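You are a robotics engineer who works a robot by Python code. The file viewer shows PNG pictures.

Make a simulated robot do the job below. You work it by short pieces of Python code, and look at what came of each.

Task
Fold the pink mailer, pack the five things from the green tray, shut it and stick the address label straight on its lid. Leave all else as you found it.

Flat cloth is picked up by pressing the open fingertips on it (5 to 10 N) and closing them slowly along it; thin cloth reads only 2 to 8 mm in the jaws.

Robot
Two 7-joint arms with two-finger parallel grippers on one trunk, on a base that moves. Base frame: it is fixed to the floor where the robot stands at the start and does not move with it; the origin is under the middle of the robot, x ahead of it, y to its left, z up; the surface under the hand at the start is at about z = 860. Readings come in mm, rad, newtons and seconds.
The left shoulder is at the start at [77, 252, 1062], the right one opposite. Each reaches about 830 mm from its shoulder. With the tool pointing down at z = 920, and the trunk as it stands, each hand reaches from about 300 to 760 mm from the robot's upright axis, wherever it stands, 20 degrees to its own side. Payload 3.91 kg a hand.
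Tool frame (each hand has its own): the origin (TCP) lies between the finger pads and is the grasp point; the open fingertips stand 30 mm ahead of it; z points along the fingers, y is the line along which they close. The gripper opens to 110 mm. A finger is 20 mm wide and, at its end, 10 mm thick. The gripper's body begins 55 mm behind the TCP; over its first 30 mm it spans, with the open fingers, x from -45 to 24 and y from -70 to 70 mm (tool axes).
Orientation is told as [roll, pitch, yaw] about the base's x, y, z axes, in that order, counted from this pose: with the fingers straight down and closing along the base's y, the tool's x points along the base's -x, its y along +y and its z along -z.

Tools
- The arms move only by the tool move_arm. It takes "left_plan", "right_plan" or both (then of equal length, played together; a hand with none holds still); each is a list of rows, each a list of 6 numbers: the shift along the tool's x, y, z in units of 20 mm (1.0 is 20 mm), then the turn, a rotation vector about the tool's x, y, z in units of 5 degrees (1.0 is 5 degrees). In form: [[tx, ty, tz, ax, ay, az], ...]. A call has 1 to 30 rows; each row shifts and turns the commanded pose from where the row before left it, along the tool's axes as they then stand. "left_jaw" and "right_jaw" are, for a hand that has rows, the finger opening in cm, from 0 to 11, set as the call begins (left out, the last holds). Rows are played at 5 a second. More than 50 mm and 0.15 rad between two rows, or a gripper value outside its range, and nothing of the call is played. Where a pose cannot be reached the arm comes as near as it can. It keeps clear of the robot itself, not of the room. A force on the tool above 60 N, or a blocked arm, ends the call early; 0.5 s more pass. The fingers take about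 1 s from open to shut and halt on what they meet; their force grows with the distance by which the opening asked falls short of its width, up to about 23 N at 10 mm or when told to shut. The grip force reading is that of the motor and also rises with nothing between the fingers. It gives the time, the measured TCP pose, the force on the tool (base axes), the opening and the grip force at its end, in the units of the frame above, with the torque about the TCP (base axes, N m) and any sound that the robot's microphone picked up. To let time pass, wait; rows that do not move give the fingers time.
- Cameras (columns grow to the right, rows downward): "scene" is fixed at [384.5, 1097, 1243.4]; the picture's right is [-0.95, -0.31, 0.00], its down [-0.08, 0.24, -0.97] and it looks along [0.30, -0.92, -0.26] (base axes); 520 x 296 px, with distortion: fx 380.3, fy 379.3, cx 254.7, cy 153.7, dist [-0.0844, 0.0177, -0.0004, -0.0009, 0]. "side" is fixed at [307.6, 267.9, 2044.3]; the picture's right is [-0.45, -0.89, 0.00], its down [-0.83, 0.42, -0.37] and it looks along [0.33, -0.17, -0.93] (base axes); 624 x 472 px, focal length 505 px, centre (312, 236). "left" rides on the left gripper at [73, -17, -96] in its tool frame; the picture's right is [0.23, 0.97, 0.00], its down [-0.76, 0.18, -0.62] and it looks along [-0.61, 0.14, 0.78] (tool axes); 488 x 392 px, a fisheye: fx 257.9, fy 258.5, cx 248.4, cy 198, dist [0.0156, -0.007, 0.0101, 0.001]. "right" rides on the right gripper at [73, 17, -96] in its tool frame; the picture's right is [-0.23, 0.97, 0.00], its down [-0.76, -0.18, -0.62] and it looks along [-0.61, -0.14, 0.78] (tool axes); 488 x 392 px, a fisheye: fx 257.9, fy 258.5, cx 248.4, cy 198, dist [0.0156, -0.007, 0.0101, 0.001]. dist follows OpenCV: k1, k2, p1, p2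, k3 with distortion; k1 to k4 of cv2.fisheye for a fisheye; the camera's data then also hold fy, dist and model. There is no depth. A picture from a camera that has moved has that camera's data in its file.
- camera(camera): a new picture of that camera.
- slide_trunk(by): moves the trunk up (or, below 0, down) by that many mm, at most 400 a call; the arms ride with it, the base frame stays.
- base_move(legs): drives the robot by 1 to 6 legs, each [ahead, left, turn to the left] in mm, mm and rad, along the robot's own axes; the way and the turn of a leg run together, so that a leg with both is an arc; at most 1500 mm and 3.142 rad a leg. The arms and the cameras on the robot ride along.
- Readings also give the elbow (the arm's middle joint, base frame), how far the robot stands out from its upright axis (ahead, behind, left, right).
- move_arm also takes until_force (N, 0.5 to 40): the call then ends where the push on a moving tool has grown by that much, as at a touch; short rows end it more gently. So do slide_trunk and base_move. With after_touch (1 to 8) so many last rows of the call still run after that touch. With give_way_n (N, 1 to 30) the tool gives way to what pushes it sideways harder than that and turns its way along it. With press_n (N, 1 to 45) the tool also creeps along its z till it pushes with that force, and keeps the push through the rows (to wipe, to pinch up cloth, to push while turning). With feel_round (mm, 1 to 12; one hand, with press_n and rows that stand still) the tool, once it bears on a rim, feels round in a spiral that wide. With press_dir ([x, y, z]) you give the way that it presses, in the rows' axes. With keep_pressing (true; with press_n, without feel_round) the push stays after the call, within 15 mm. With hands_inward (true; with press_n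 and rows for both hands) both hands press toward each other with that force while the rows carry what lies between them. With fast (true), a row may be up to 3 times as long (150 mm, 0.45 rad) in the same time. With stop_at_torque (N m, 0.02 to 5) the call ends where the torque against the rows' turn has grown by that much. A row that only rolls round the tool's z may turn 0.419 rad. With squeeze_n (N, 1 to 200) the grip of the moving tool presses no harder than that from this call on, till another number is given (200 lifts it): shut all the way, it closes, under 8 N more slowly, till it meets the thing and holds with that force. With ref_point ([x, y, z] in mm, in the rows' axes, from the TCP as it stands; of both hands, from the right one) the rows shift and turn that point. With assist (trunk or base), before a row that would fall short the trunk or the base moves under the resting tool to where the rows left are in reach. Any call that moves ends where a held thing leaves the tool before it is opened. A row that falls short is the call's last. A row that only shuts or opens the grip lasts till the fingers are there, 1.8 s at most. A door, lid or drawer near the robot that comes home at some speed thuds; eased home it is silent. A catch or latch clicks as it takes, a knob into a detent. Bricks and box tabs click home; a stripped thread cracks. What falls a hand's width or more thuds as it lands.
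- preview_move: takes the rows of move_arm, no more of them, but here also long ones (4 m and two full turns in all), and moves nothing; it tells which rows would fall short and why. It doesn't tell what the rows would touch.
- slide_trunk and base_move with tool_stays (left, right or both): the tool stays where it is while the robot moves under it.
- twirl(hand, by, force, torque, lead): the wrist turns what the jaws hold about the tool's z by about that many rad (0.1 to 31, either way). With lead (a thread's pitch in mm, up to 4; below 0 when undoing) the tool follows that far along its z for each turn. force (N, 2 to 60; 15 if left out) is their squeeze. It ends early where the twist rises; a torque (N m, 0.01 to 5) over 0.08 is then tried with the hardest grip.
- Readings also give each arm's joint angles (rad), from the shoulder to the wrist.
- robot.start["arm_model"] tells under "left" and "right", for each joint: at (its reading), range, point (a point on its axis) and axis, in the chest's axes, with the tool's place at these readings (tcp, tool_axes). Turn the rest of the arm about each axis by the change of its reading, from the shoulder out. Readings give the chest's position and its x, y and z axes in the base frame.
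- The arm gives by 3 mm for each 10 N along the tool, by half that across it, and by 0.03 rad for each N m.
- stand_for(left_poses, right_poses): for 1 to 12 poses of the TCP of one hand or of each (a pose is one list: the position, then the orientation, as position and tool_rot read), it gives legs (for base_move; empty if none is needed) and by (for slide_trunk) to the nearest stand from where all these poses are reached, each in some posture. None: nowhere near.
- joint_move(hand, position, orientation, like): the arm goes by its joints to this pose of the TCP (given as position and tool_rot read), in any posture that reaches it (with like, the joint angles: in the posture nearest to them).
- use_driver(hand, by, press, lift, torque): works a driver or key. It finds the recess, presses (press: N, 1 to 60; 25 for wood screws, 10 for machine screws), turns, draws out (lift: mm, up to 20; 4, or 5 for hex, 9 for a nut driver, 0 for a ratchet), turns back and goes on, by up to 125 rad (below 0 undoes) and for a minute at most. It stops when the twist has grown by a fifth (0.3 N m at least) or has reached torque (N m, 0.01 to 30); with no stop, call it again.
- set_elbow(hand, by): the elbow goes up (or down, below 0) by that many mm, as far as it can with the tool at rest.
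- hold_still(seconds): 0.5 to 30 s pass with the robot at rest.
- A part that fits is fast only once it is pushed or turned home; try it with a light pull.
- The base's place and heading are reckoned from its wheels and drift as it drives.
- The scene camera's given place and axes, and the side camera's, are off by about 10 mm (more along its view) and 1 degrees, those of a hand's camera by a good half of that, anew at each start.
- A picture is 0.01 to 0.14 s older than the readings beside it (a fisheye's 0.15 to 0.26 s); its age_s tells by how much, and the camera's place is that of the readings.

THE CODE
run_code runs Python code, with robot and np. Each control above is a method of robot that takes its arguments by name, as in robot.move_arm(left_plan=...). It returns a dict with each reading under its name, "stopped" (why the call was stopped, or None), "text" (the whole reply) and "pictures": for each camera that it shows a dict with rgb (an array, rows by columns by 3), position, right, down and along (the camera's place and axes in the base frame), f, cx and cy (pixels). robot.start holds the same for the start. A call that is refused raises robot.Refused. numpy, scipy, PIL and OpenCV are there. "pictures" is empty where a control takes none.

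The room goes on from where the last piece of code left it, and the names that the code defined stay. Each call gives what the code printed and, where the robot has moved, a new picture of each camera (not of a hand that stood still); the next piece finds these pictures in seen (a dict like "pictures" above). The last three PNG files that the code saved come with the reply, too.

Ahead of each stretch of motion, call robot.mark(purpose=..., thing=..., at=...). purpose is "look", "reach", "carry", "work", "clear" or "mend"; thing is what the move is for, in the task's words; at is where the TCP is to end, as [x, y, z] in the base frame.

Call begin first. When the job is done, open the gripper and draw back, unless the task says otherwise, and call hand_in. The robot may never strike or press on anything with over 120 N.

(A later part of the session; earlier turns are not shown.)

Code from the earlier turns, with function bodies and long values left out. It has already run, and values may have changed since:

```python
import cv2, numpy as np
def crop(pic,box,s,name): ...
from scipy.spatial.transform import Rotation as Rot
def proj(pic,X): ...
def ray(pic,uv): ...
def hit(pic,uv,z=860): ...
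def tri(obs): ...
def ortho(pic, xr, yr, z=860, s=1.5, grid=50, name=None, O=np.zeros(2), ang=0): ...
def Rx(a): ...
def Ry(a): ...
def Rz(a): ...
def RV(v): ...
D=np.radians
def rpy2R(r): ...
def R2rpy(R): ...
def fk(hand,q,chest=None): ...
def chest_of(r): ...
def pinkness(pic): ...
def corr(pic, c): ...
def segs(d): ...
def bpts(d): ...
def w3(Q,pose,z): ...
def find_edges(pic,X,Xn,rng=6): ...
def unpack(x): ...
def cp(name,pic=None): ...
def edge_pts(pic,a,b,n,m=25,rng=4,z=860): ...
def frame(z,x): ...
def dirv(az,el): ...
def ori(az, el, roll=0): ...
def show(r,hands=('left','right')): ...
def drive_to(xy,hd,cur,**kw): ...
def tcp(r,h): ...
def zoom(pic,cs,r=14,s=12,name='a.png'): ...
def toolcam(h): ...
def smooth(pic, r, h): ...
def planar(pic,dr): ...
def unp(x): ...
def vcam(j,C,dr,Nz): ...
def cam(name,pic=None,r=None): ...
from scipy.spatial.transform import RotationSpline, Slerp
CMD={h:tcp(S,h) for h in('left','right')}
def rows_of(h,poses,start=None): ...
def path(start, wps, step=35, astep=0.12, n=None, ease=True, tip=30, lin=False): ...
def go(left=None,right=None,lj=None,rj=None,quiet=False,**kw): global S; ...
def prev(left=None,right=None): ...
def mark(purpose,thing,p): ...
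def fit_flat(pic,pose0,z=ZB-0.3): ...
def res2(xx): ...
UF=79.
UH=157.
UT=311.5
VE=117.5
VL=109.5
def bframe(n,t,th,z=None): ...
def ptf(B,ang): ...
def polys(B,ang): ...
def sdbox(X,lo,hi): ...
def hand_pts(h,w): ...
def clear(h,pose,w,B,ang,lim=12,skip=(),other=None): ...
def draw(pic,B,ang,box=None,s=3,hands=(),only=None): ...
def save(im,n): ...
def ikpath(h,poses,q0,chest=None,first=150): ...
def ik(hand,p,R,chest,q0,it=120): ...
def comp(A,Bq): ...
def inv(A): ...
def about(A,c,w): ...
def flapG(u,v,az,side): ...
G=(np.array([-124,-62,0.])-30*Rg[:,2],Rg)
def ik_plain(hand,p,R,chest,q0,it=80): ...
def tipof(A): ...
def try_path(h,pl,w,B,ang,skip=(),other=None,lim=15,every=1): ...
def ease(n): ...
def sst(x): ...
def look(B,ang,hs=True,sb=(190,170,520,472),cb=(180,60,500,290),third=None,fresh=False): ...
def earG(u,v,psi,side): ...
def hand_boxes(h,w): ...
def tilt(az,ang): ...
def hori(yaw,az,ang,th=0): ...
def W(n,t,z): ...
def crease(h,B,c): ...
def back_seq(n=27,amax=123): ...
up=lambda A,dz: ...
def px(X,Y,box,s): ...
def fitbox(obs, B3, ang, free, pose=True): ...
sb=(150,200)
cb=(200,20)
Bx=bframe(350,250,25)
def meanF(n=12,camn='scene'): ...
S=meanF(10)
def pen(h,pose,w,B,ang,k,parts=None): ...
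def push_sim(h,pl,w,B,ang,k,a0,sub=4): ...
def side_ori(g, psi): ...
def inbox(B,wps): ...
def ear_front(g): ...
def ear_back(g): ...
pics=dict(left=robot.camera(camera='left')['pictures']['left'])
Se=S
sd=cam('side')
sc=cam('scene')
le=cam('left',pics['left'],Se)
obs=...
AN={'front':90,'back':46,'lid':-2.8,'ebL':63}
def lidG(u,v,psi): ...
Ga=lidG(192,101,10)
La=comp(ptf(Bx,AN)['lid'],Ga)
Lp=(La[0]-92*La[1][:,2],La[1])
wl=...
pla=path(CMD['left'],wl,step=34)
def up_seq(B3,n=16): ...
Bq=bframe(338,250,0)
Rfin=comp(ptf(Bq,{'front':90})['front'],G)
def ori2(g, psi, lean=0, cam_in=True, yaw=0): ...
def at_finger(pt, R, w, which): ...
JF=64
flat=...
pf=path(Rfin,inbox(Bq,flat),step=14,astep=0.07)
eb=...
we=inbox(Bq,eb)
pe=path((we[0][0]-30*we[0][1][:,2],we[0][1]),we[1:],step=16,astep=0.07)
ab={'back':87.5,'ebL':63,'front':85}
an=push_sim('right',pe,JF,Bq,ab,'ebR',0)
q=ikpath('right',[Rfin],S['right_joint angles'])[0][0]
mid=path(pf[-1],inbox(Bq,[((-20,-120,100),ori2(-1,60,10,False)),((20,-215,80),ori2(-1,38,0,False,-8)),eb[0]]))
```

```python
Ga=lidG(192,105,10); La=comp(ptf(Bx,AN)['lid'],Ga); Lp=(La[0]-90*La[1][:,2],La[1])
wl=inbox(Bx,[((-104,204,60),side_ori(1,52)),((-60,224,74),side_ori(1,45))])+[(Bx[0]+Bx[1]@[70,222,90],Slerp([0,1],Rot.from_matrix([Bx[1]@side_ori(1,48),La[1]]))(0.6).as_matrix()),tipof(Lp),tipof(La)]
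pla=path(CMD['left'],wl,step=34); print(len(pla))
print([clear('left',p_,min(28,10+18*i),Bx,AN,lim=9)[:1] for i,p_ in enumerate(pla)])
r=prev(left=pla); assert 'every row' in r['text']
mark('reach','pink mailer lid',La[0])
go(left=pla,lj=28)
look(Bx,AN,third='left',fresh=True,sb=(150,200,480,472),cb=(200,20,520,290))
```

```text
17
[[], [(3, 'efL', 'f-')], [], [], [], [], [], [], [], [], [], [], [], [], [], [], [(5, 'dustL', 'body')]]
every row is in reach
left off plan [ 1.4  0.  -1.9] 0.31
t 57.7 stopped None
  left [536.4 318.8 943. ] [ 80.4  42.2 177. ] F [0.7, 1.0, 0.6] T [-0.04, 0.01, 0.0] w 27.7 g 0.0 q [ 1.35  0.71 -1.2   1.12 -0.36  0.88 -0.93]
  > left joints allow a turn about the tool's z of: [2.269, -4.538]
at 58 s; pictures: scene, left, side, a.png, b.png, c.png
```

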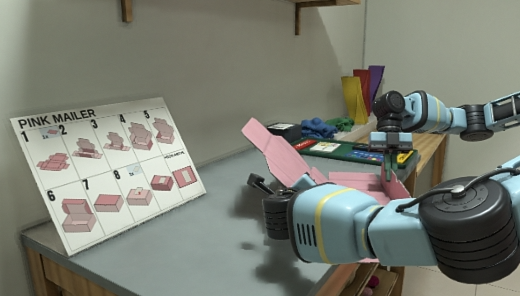

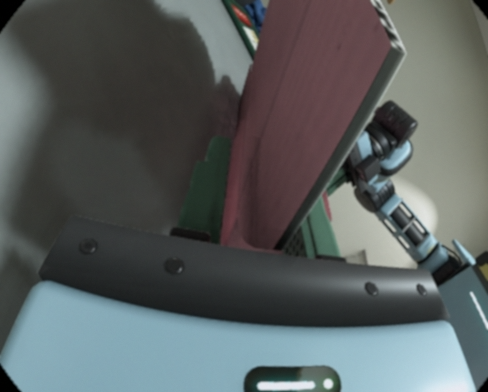

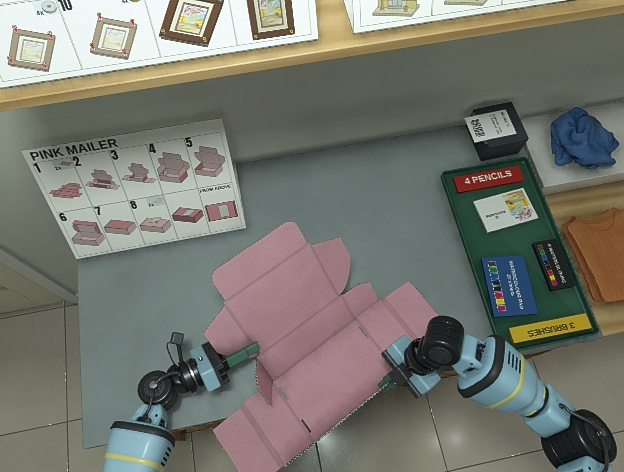

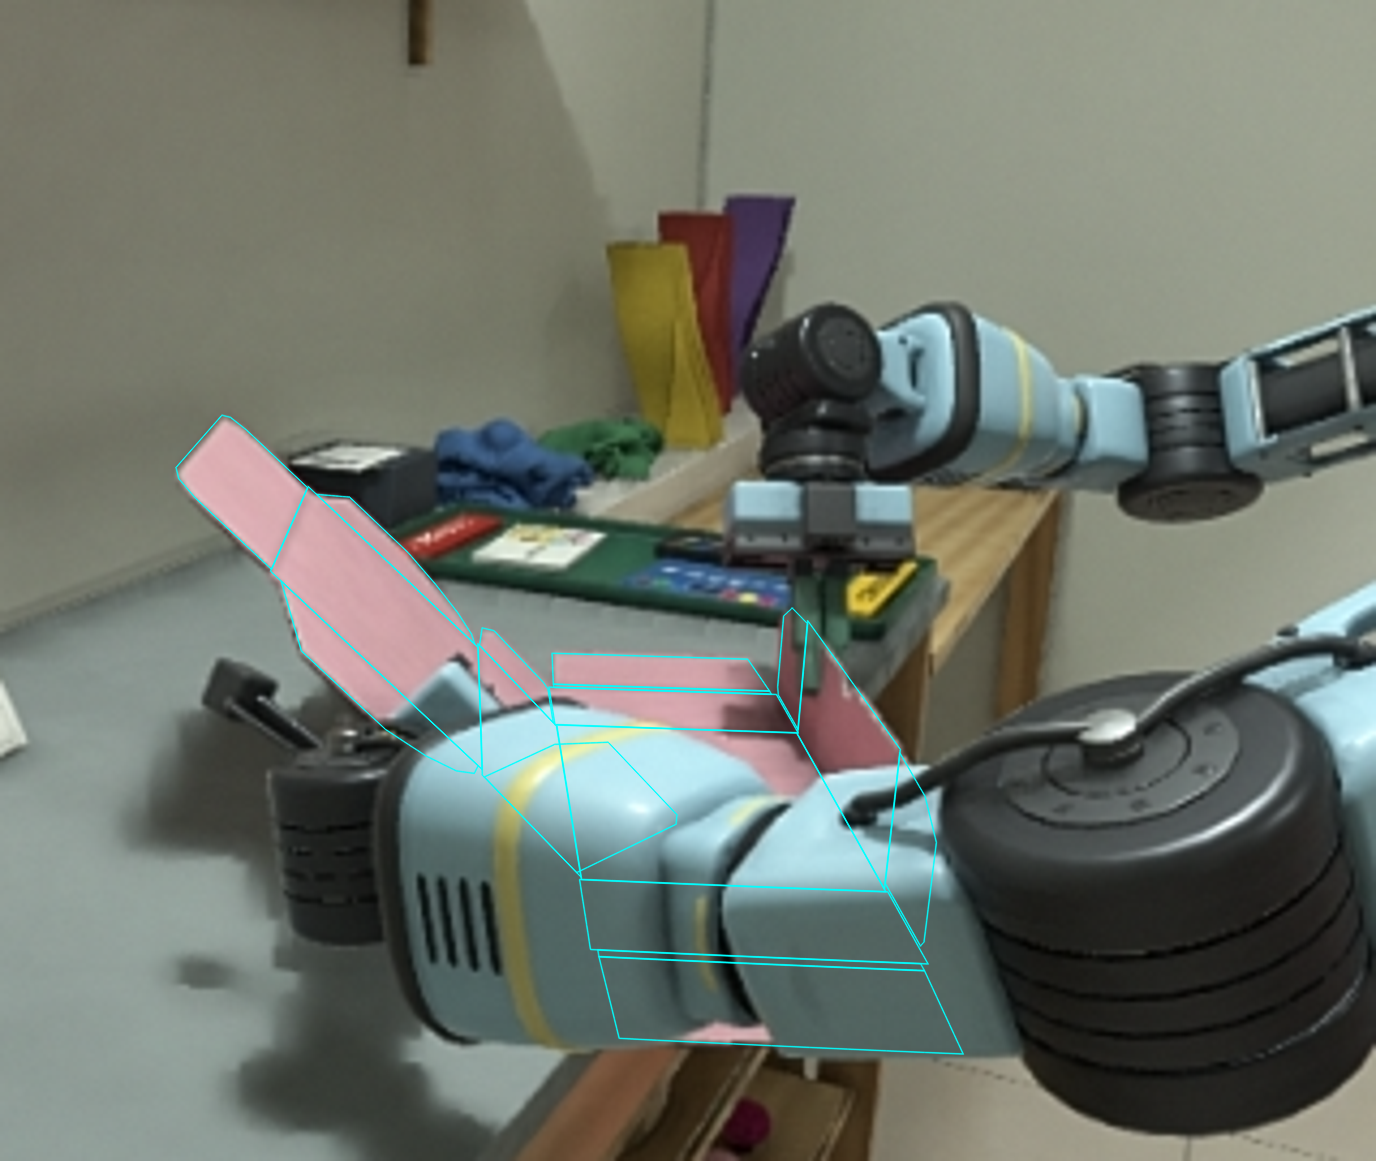

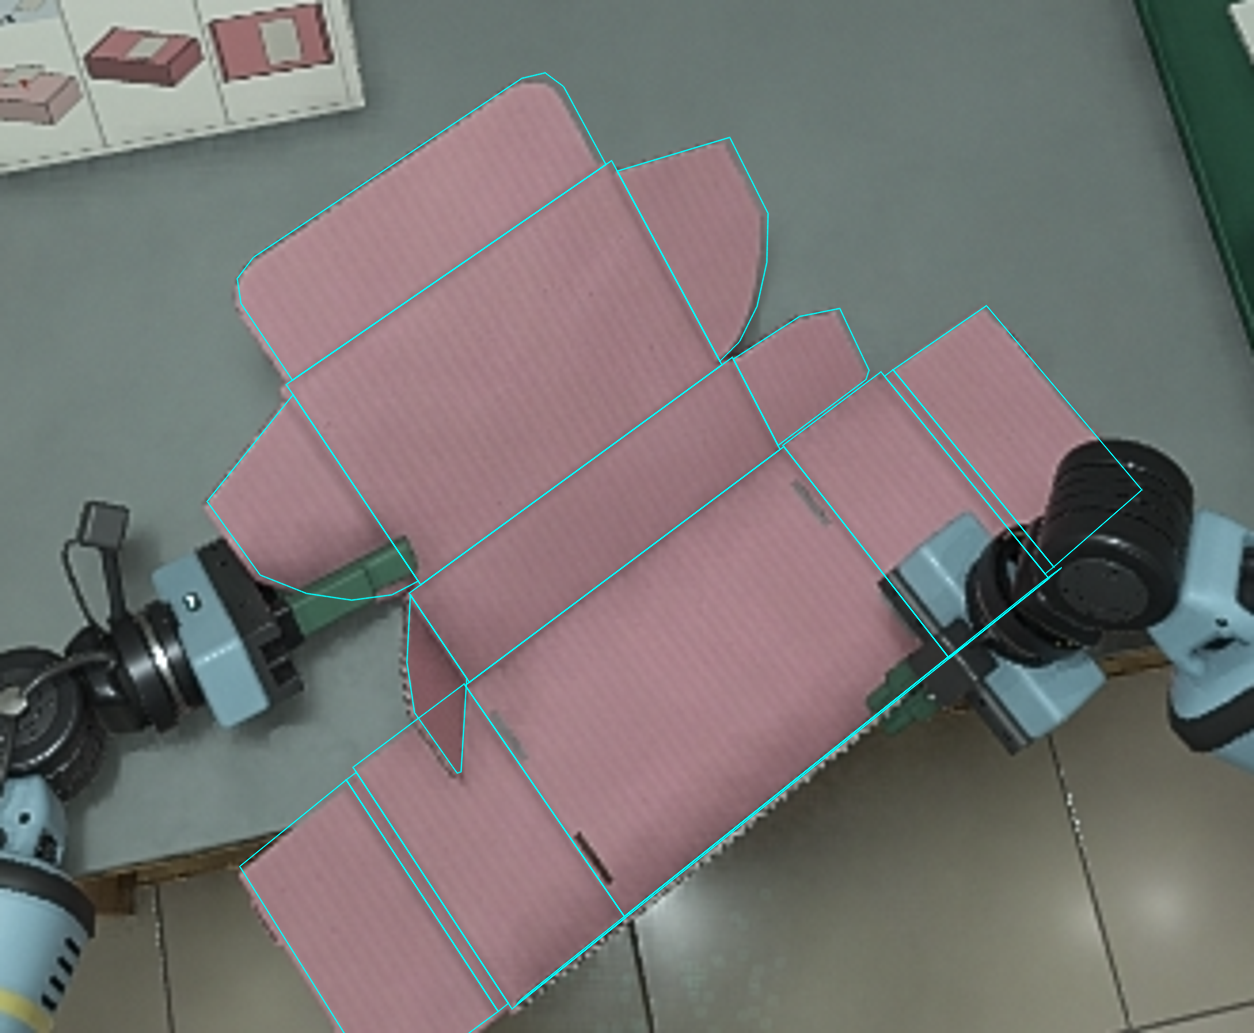

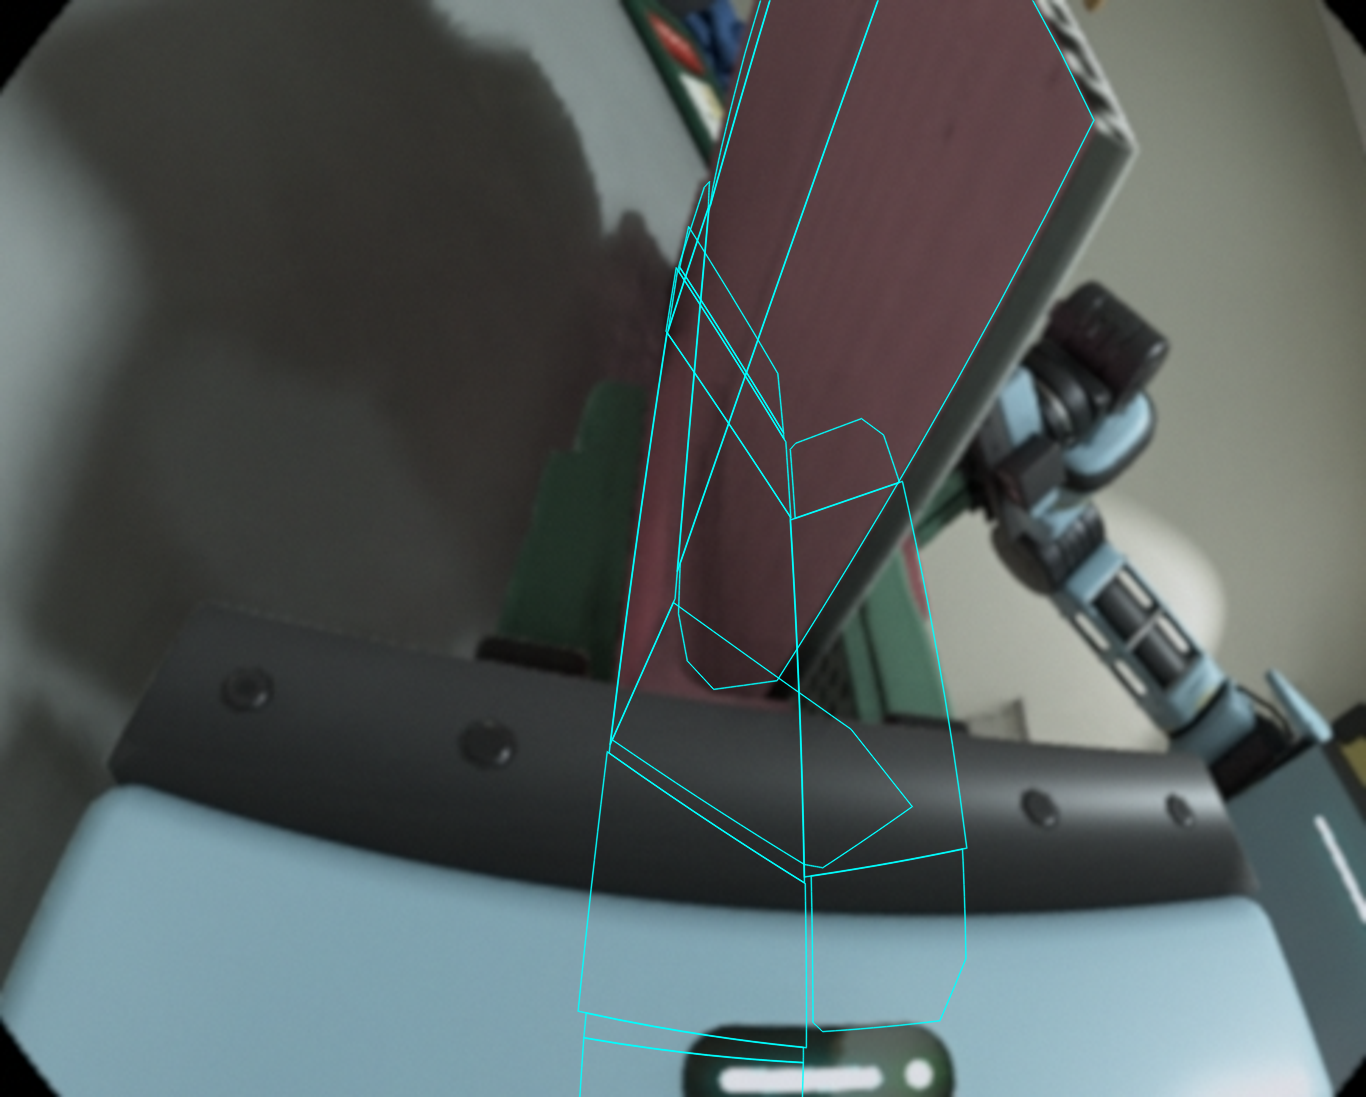

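```python
def up_seq(B3,n=16):
    o=[]
    for s_ in ease(n):
        k=sst((s_-0.2)/0.8); B=bframe(350+(B3[0]-350)*k,250+(B3[1]-250)*k,25+(B3[2]-25)*k); a={'front':90,'back':46+41.5*s_,'lid':-2.8*(1-s_),'ebL':63}
        j=sst((s_-0.35)/0.65); o.append((B,a,lidG(192-18*j,105-16*j,10-9*j)))
    return o
sq=up_seq((338,250,0)); plu=[comp(ptf(B,a)['lid'],g) for B,a,g in sq]; pru=[up(comp(ptf(B,a)['front'],G),0.3) for B,a,g in sq]
r=prev(left=plu,right=pru); assert 'every row' in r['text']
mark('work','pink mailer back wall',plu[-1][0])
go(left=plu,right=pru,lj=14,quiet=True); Bx,AN,GL=sq[-1]
go(left=[CMD['left']]*3,right=[CMD['right']]*3,lj=0)
crease('right',Bx,(-UF,0,0)); crease('left',Bx,(UF,0,0))
look(Bx,AN,third='right',fresh=True,sb=(150,200,480,472),cb=(200,20,520,290))
```

```text
every row is in reach
left off plan [-2.4 -0.4 -4.5] 0.72
right off plan [ 0.4  0.2 -0.3] 0.4
t 62.2 stopped None
  left [496.4 254.6 952.2] [ 69.1  86.6 145.1] F [0.1, -1.4, 0.6] T [0.02, 0.0, 0.08] w 2.4 g 23.5 q [ 1.33  0.48 -1.05  0.91 -0.51  1.23 -1.69]
  right [294.  104.3 932.3] [ -0.2 -30.2  76.2] F [-0.6, 0.4, 1.1] T [0.0, 0.03, 0.23] w 2.6 g 23.7 q [ 1.23  0.61 -0.96  1.95  1.32 -1.43 -0.48]
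  > left joints allow a turn about the tool's z of: [1.396, -5.236]
  > right joints allow a turn about the tool's z of: [3.665, -2.443]
right moment about crease [-0.109 -0.02   0.178] F [-0.7  0.2  1.1]
left moment about crease [0.212 0.044 0.025] F [ 0.4 -1.3  0.6]
at 62 s; pictures: scene, right, left, side, a.png, b.png, c.png
```

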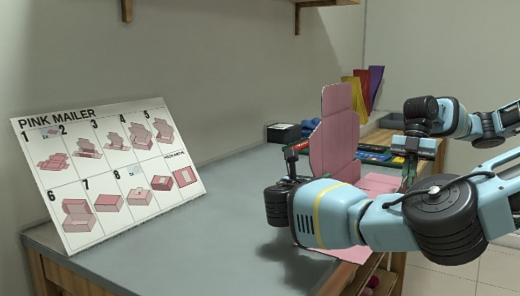

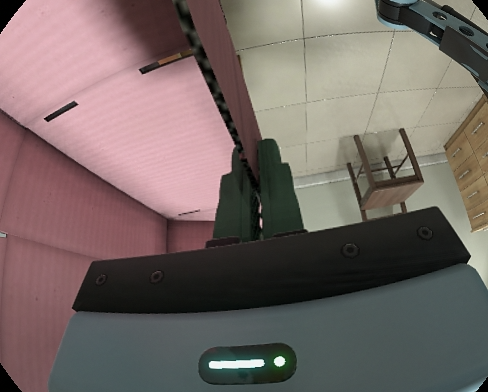

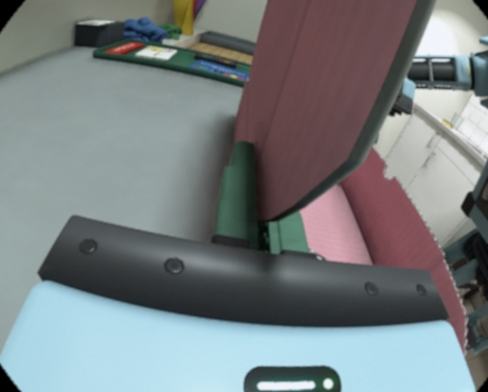

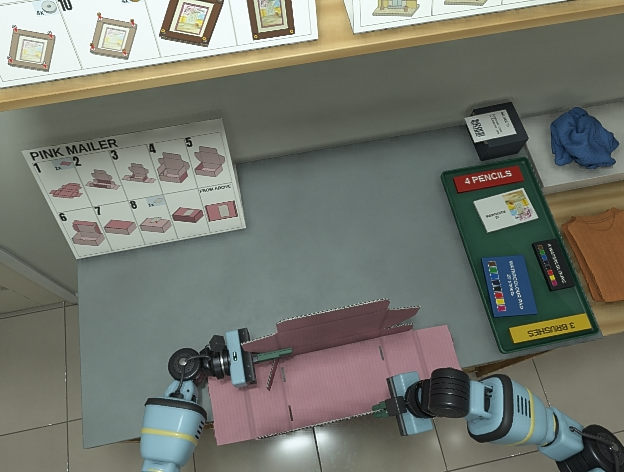

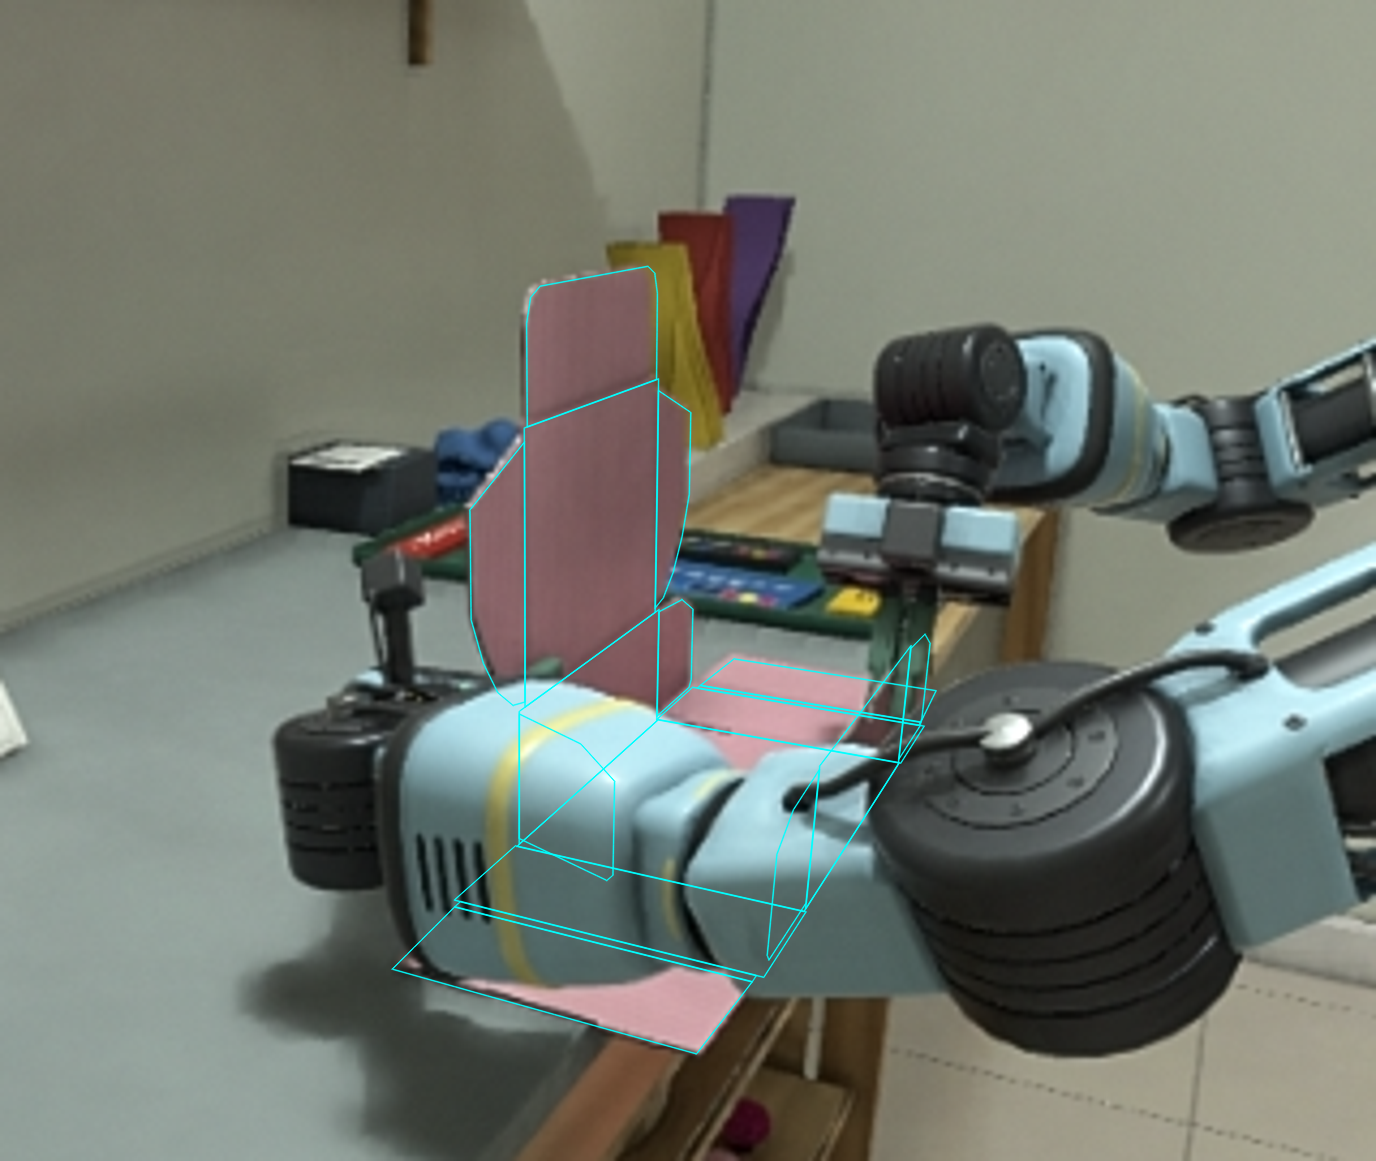

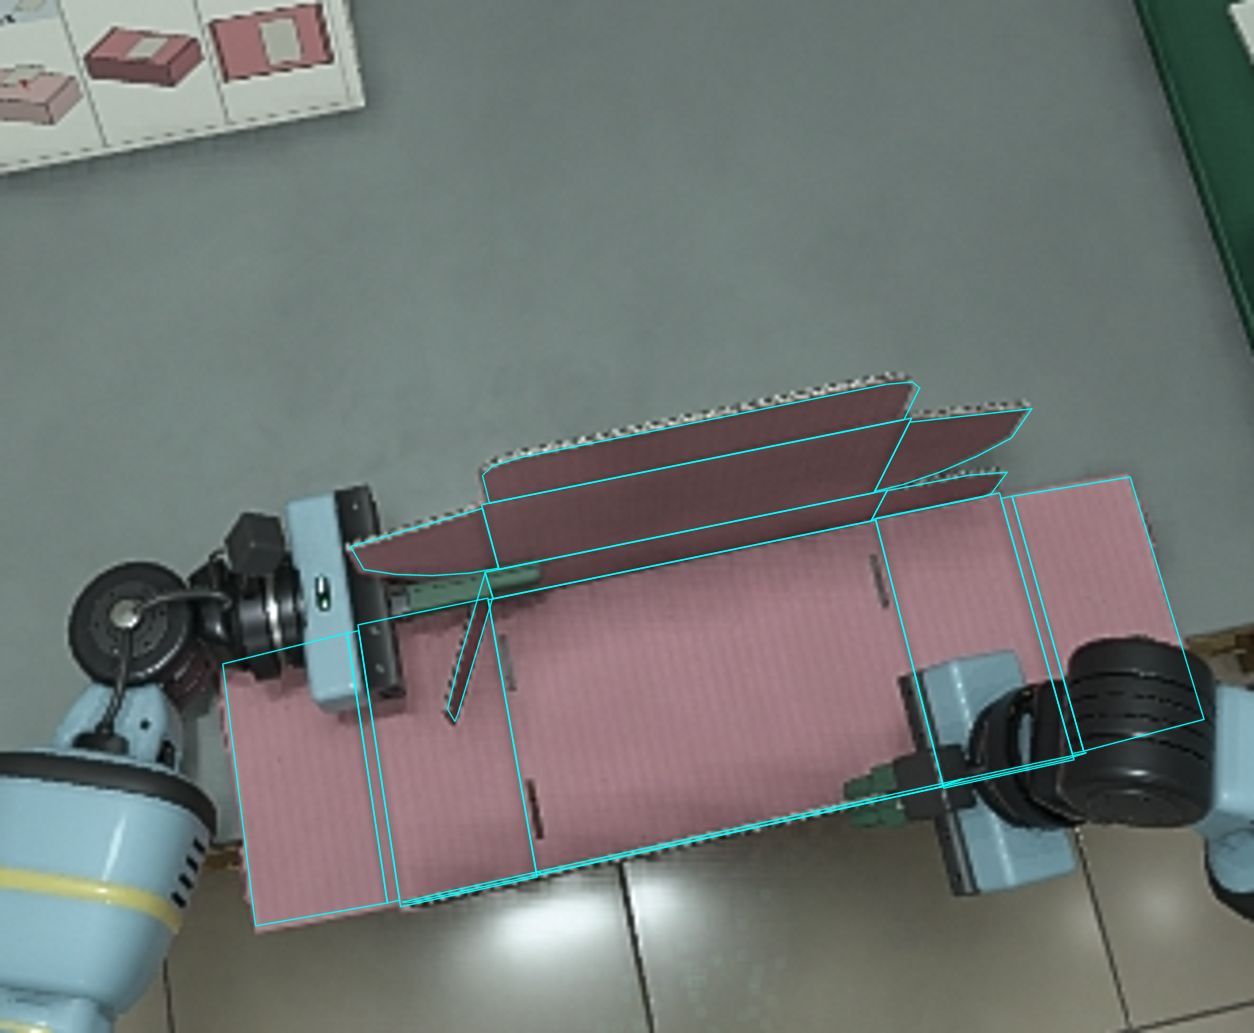

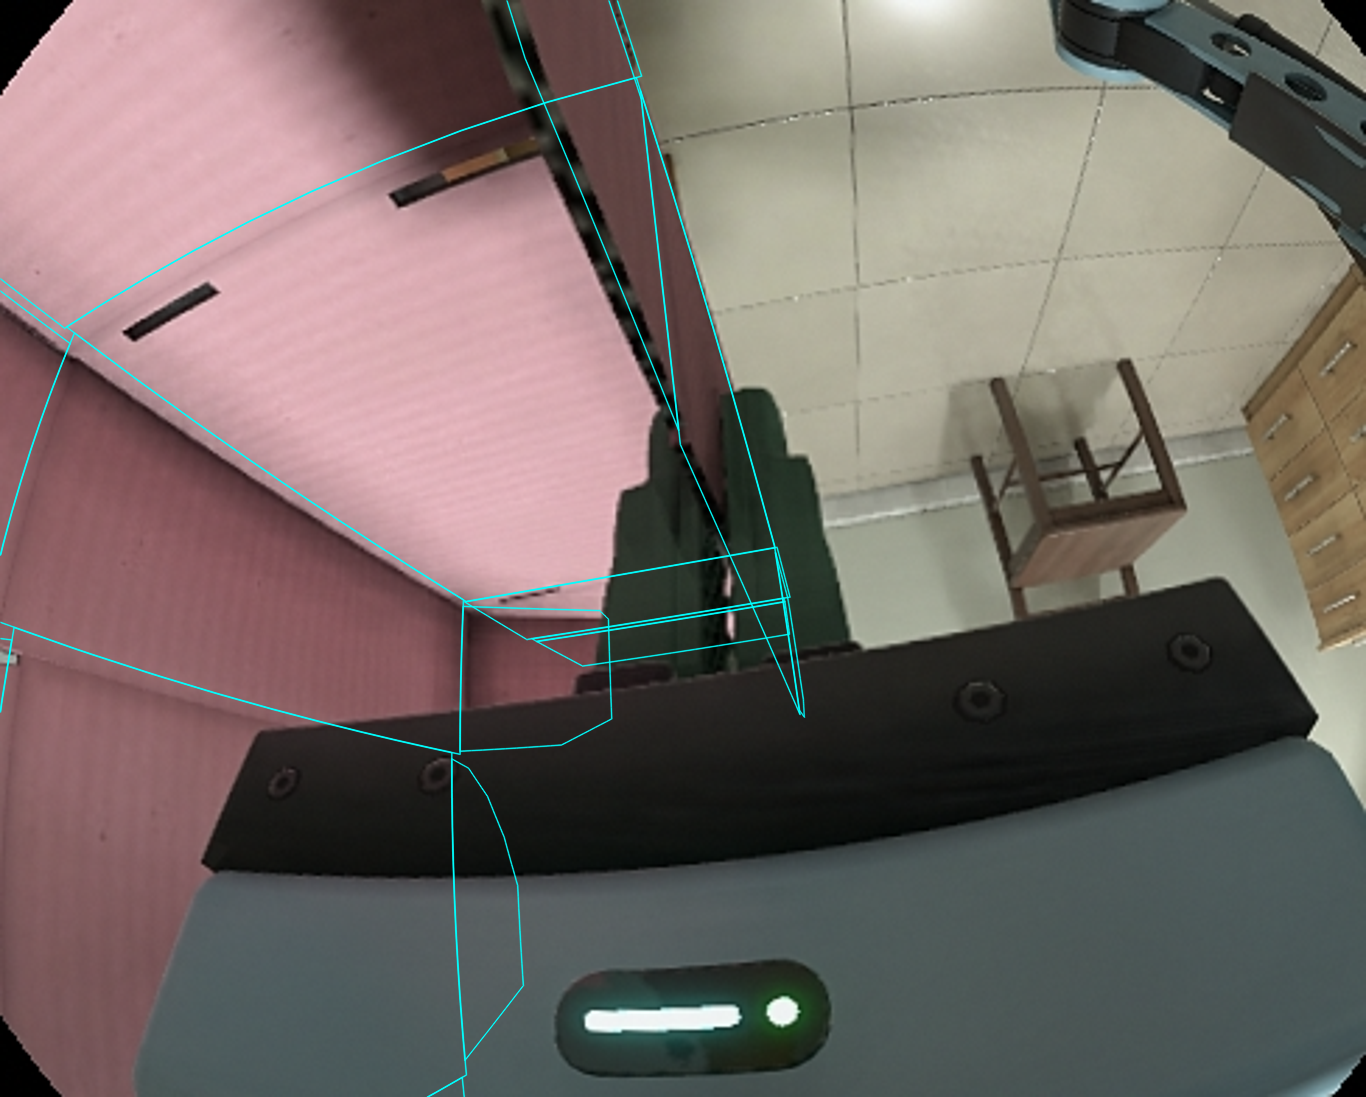

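```python
Bq=Bx
pf=path(CMD['right'],inbox(Bq,flat),step=14,astep=0.07)
r=prev(right=pf); assert 'every row' in r['text']
mark('work','pink mailer front wall',pf[-1][0])
go(right=pf+[pf[-1]]*3,rj=JF); show(S,('left',))
crease('right',Bx,(-UF,0,0)); AN={**AN,'front':169}
look(Bx,AN,third='right',fresh=True,sb=(150,200,480,472),cb=(200,20,520,290))
```

```text
every row is in reach
right off plan [-2.3  2.1 18.5] 1.19
t 65.5 stopped None
  right [374.3 100.3 933.4] [-16.9  -2.2  76.7] F [-9.4, 1.6, 34.6] T [0.09, 1.1, -0.06] w 63.2 g 0.0 q [ 1.47  0.37 -1.2   1.74  0.9  -1.67 -0.39]
  > right joints allow a turn about the tool's z of: [4.189, -2.793]
t 65.5 stopped None
  left [499.1 254.3 953.3] [ 68.6  87.1 145.4] F [5.4, -1.5, 0.7] T [-0.11, -0.18, 0.52] w 3.0 g 23.4 q [ 1.33  0.48 -1.04  0.92 -0.51  1.22 -1.69]
  > right joints allow a turn about the tool's z of: [4.189, -2.793]
right moment about crease [-2.237 -2.339 -0.699] F [-9.5 -0.8 34.6]
at 67 s; pictures: scene, right, side, a.png, b.png, c.png
```

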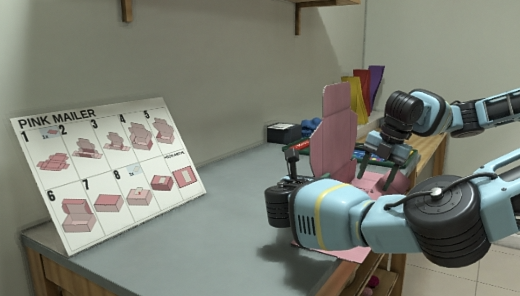

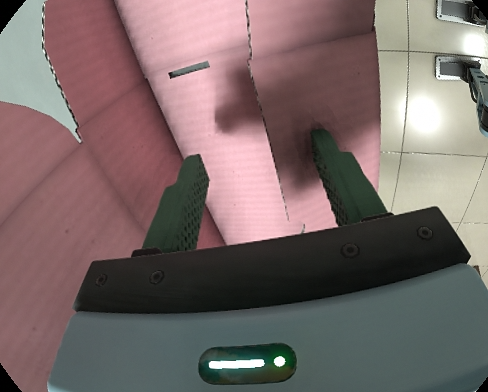

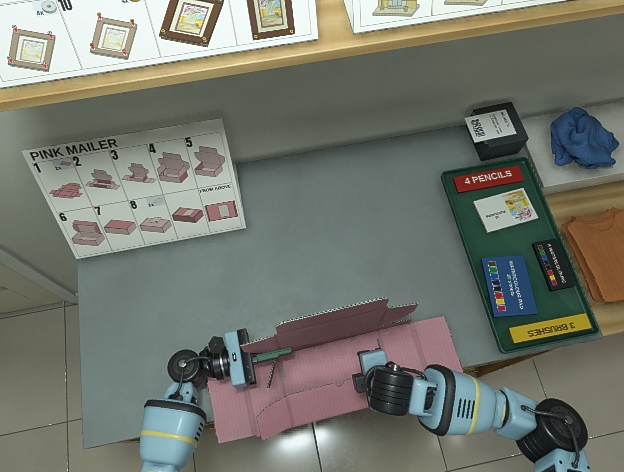

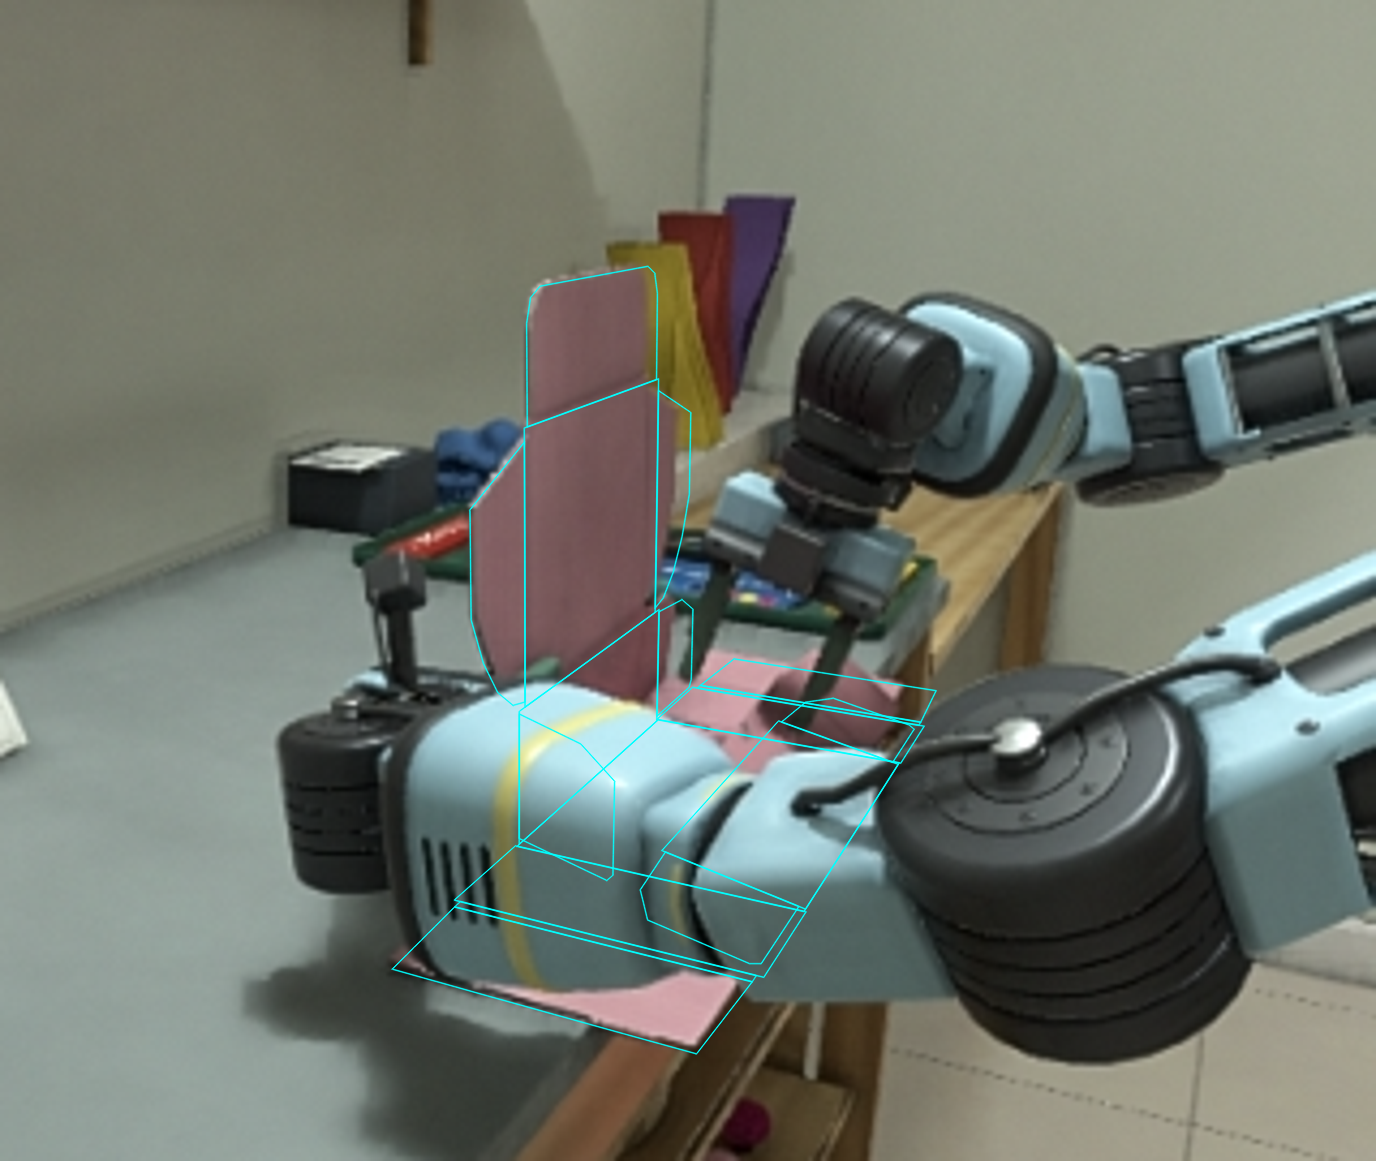

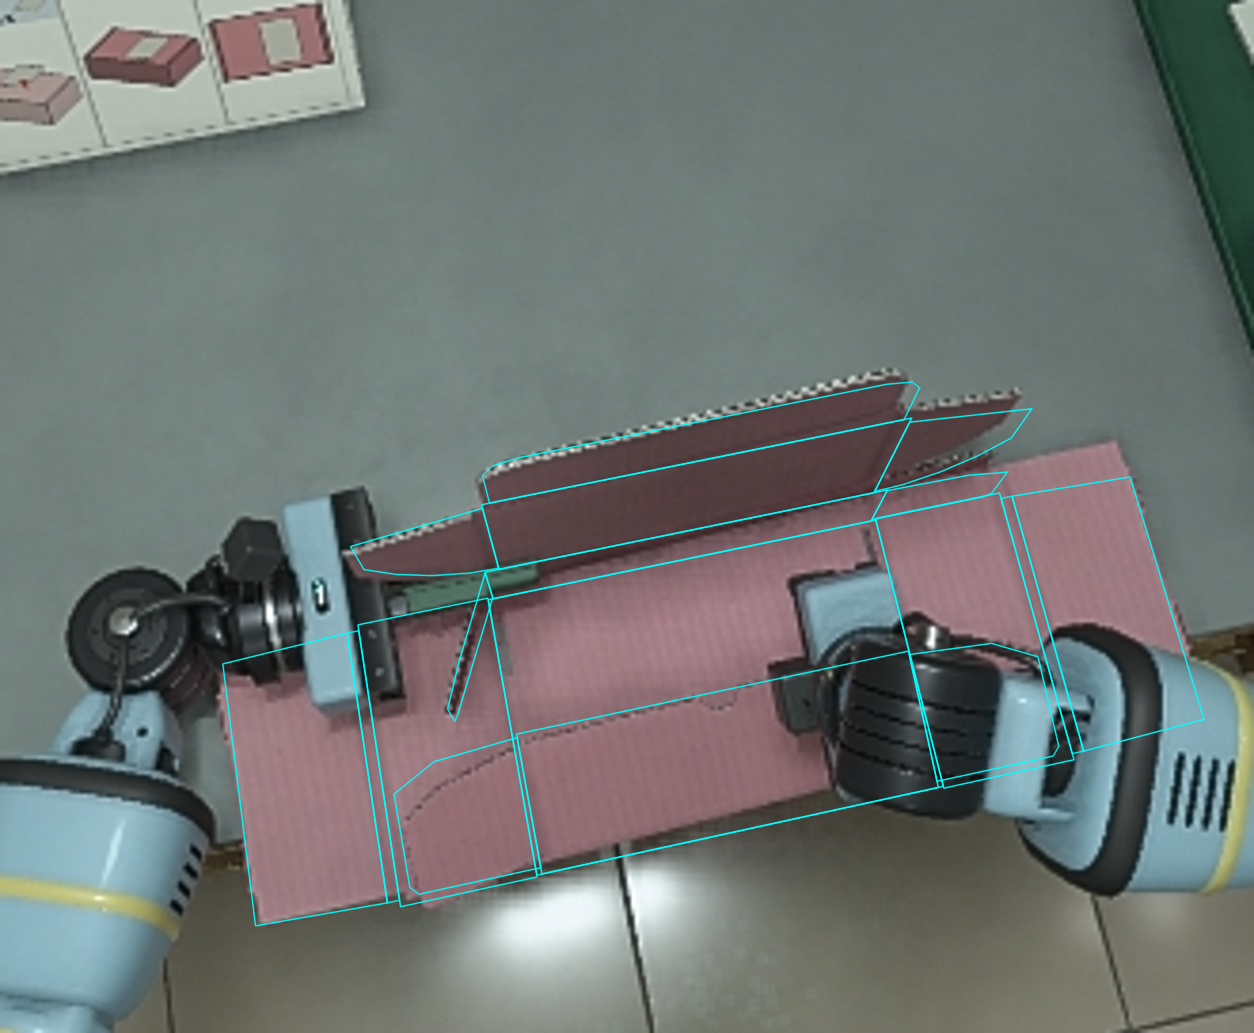

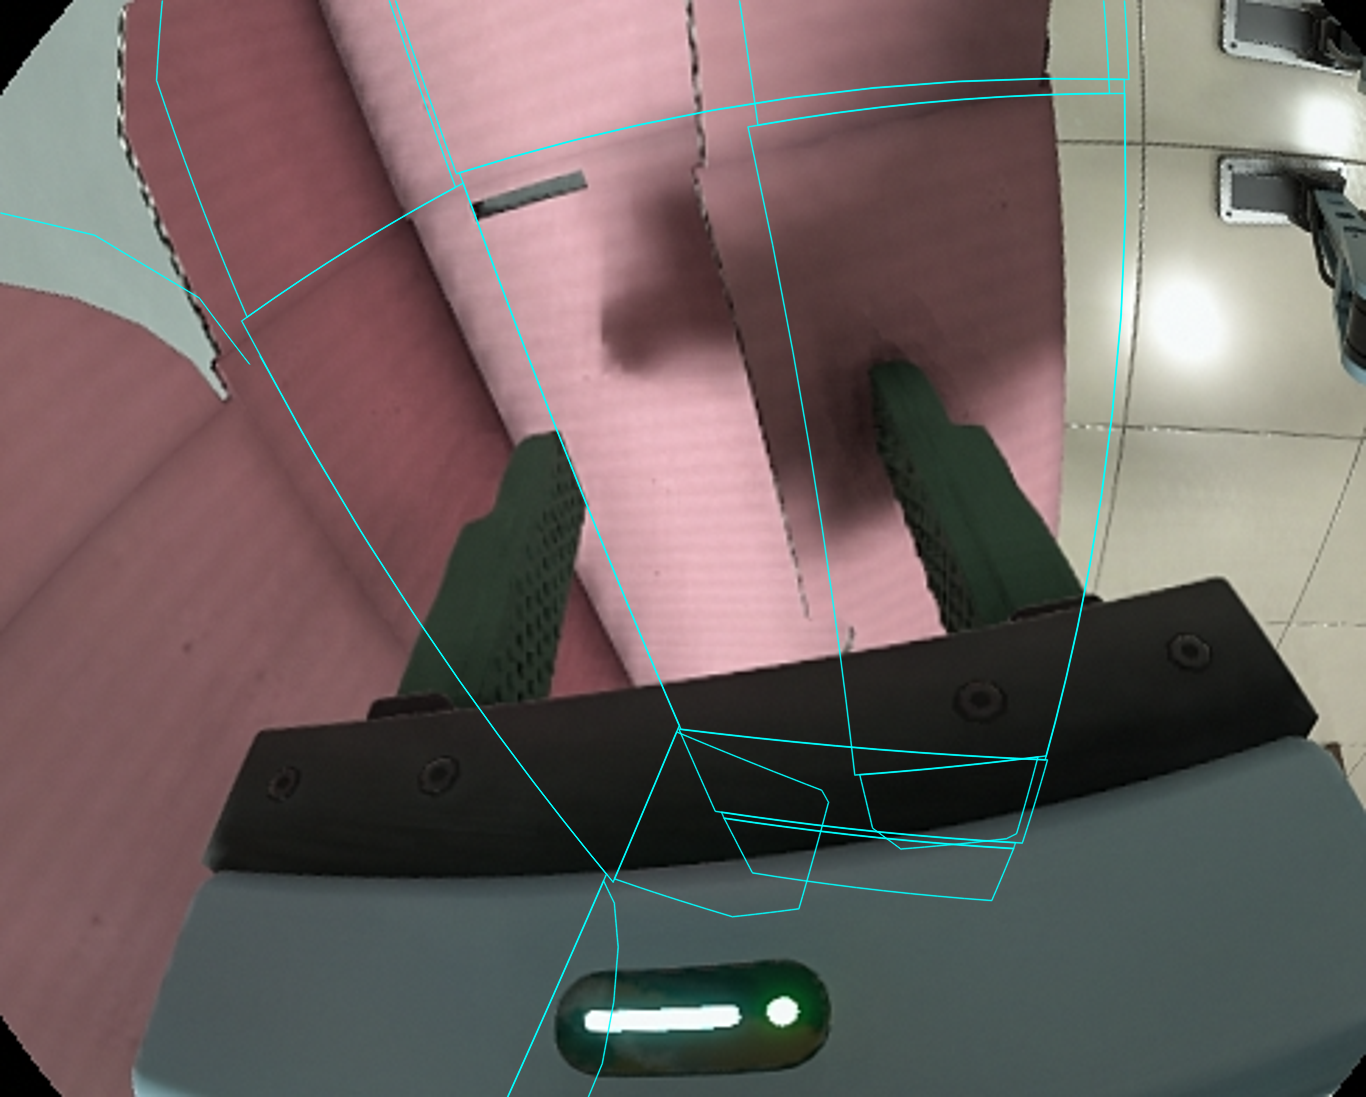

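```python
rc=cam('right',seen['right'],S); sd=cam('side'); c0=(0,0)
obs=[(rc,'bot',(57,-114.3),px(476,211,c0,2.8)),(rc,'bot',(25,-114.3),px(585,178,c0,2.8)),(rc,'front',(-157.5,-VE),px(697,172,c0,2.8)),(rc,'back',(UH,-VL),px(226,400,c0,2.8)),(rc,'front',(-157.5,-11),px(808,615,c0,2.8)),
 (sd,'inR',(73.5,-281.5),px(1116,442,sb,3.8)),(sd,'inL',(-73.5,281.5),px(258,924,sb,3.8)),(sd,'front',(-157.5,0),px(718,697,sb,3.8)),(sd,'front',(-157.5,VE),px(516,742,sb,3.8))]
fitbox(obs,np.array([346,250,2.5]),{'front':148,'back':92,'lid':-5},['front','back'])
CMD['right']=pf[-1]
pb=path(CMD['right'],inbox(Bq,[at_finger((-30,-62,52),ori2(-1,82,18,False),JF,-1),at_finger((-62,-66,68),ori2(-1,74,14,False),JF,-1),at_finger((-110,-80,62),ori2(-1,66,8,False),JF,-1)]),step=20)
r=prev(right=pb)
mark('clear','pink mailer front wall',pb[-1][0])
go(right=pb+[pb[-1]]*2); show(S,('left',))
AN={**AN,'front':78}
look(Bx,AN,third='right',fresh=True,sb=(150,200,480,472),cb=(200,20,520,290))
```

```text
box [349.5 252.4   2.8] {'front': 144.2, 'back': 85.5} res [4.4, -1.3, 2.7, -0.8, -3.9, 0.6, -0.2, -1.8, -0.0, 1.6, -2.1, -0.7, 0.1, 1.2, -0.9, -1.8, -0.6, 0.4]
every row is in reach
right off plan [-0.5  1.6  1.1] 0.2
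t 70.9 stopped None
  right [286.7  91.9 956. ] [ -8.9 -23.9  79.5] F [-0.1, -0.2, 0.6] T [-0.02, -0.01, -0.02] w 63.5 g 0.0 q [ 1.27  0.64 -0.96  2.08  1.2  -1.5  -0.4 ]
  > right joints allow a turn about the tool's z of: [3.665, -2.618]
t 70.9 stopped None
  left [497.7 255.1 953.4] [ 70.7  86.7 146.6] F [-0.7, 0.0, 0.3] T [0.08, 0.05, 0.01] w 2.6 g 23.0 q [ 1.33  0.48 -1.05  0.91 -0.51  1.23 -1.69]
  > right joints allow a turn about the tool's z of: [3.665, -2.618]
at 71 s; pictures: scene, right, side, a.png, b.png, c.png
```

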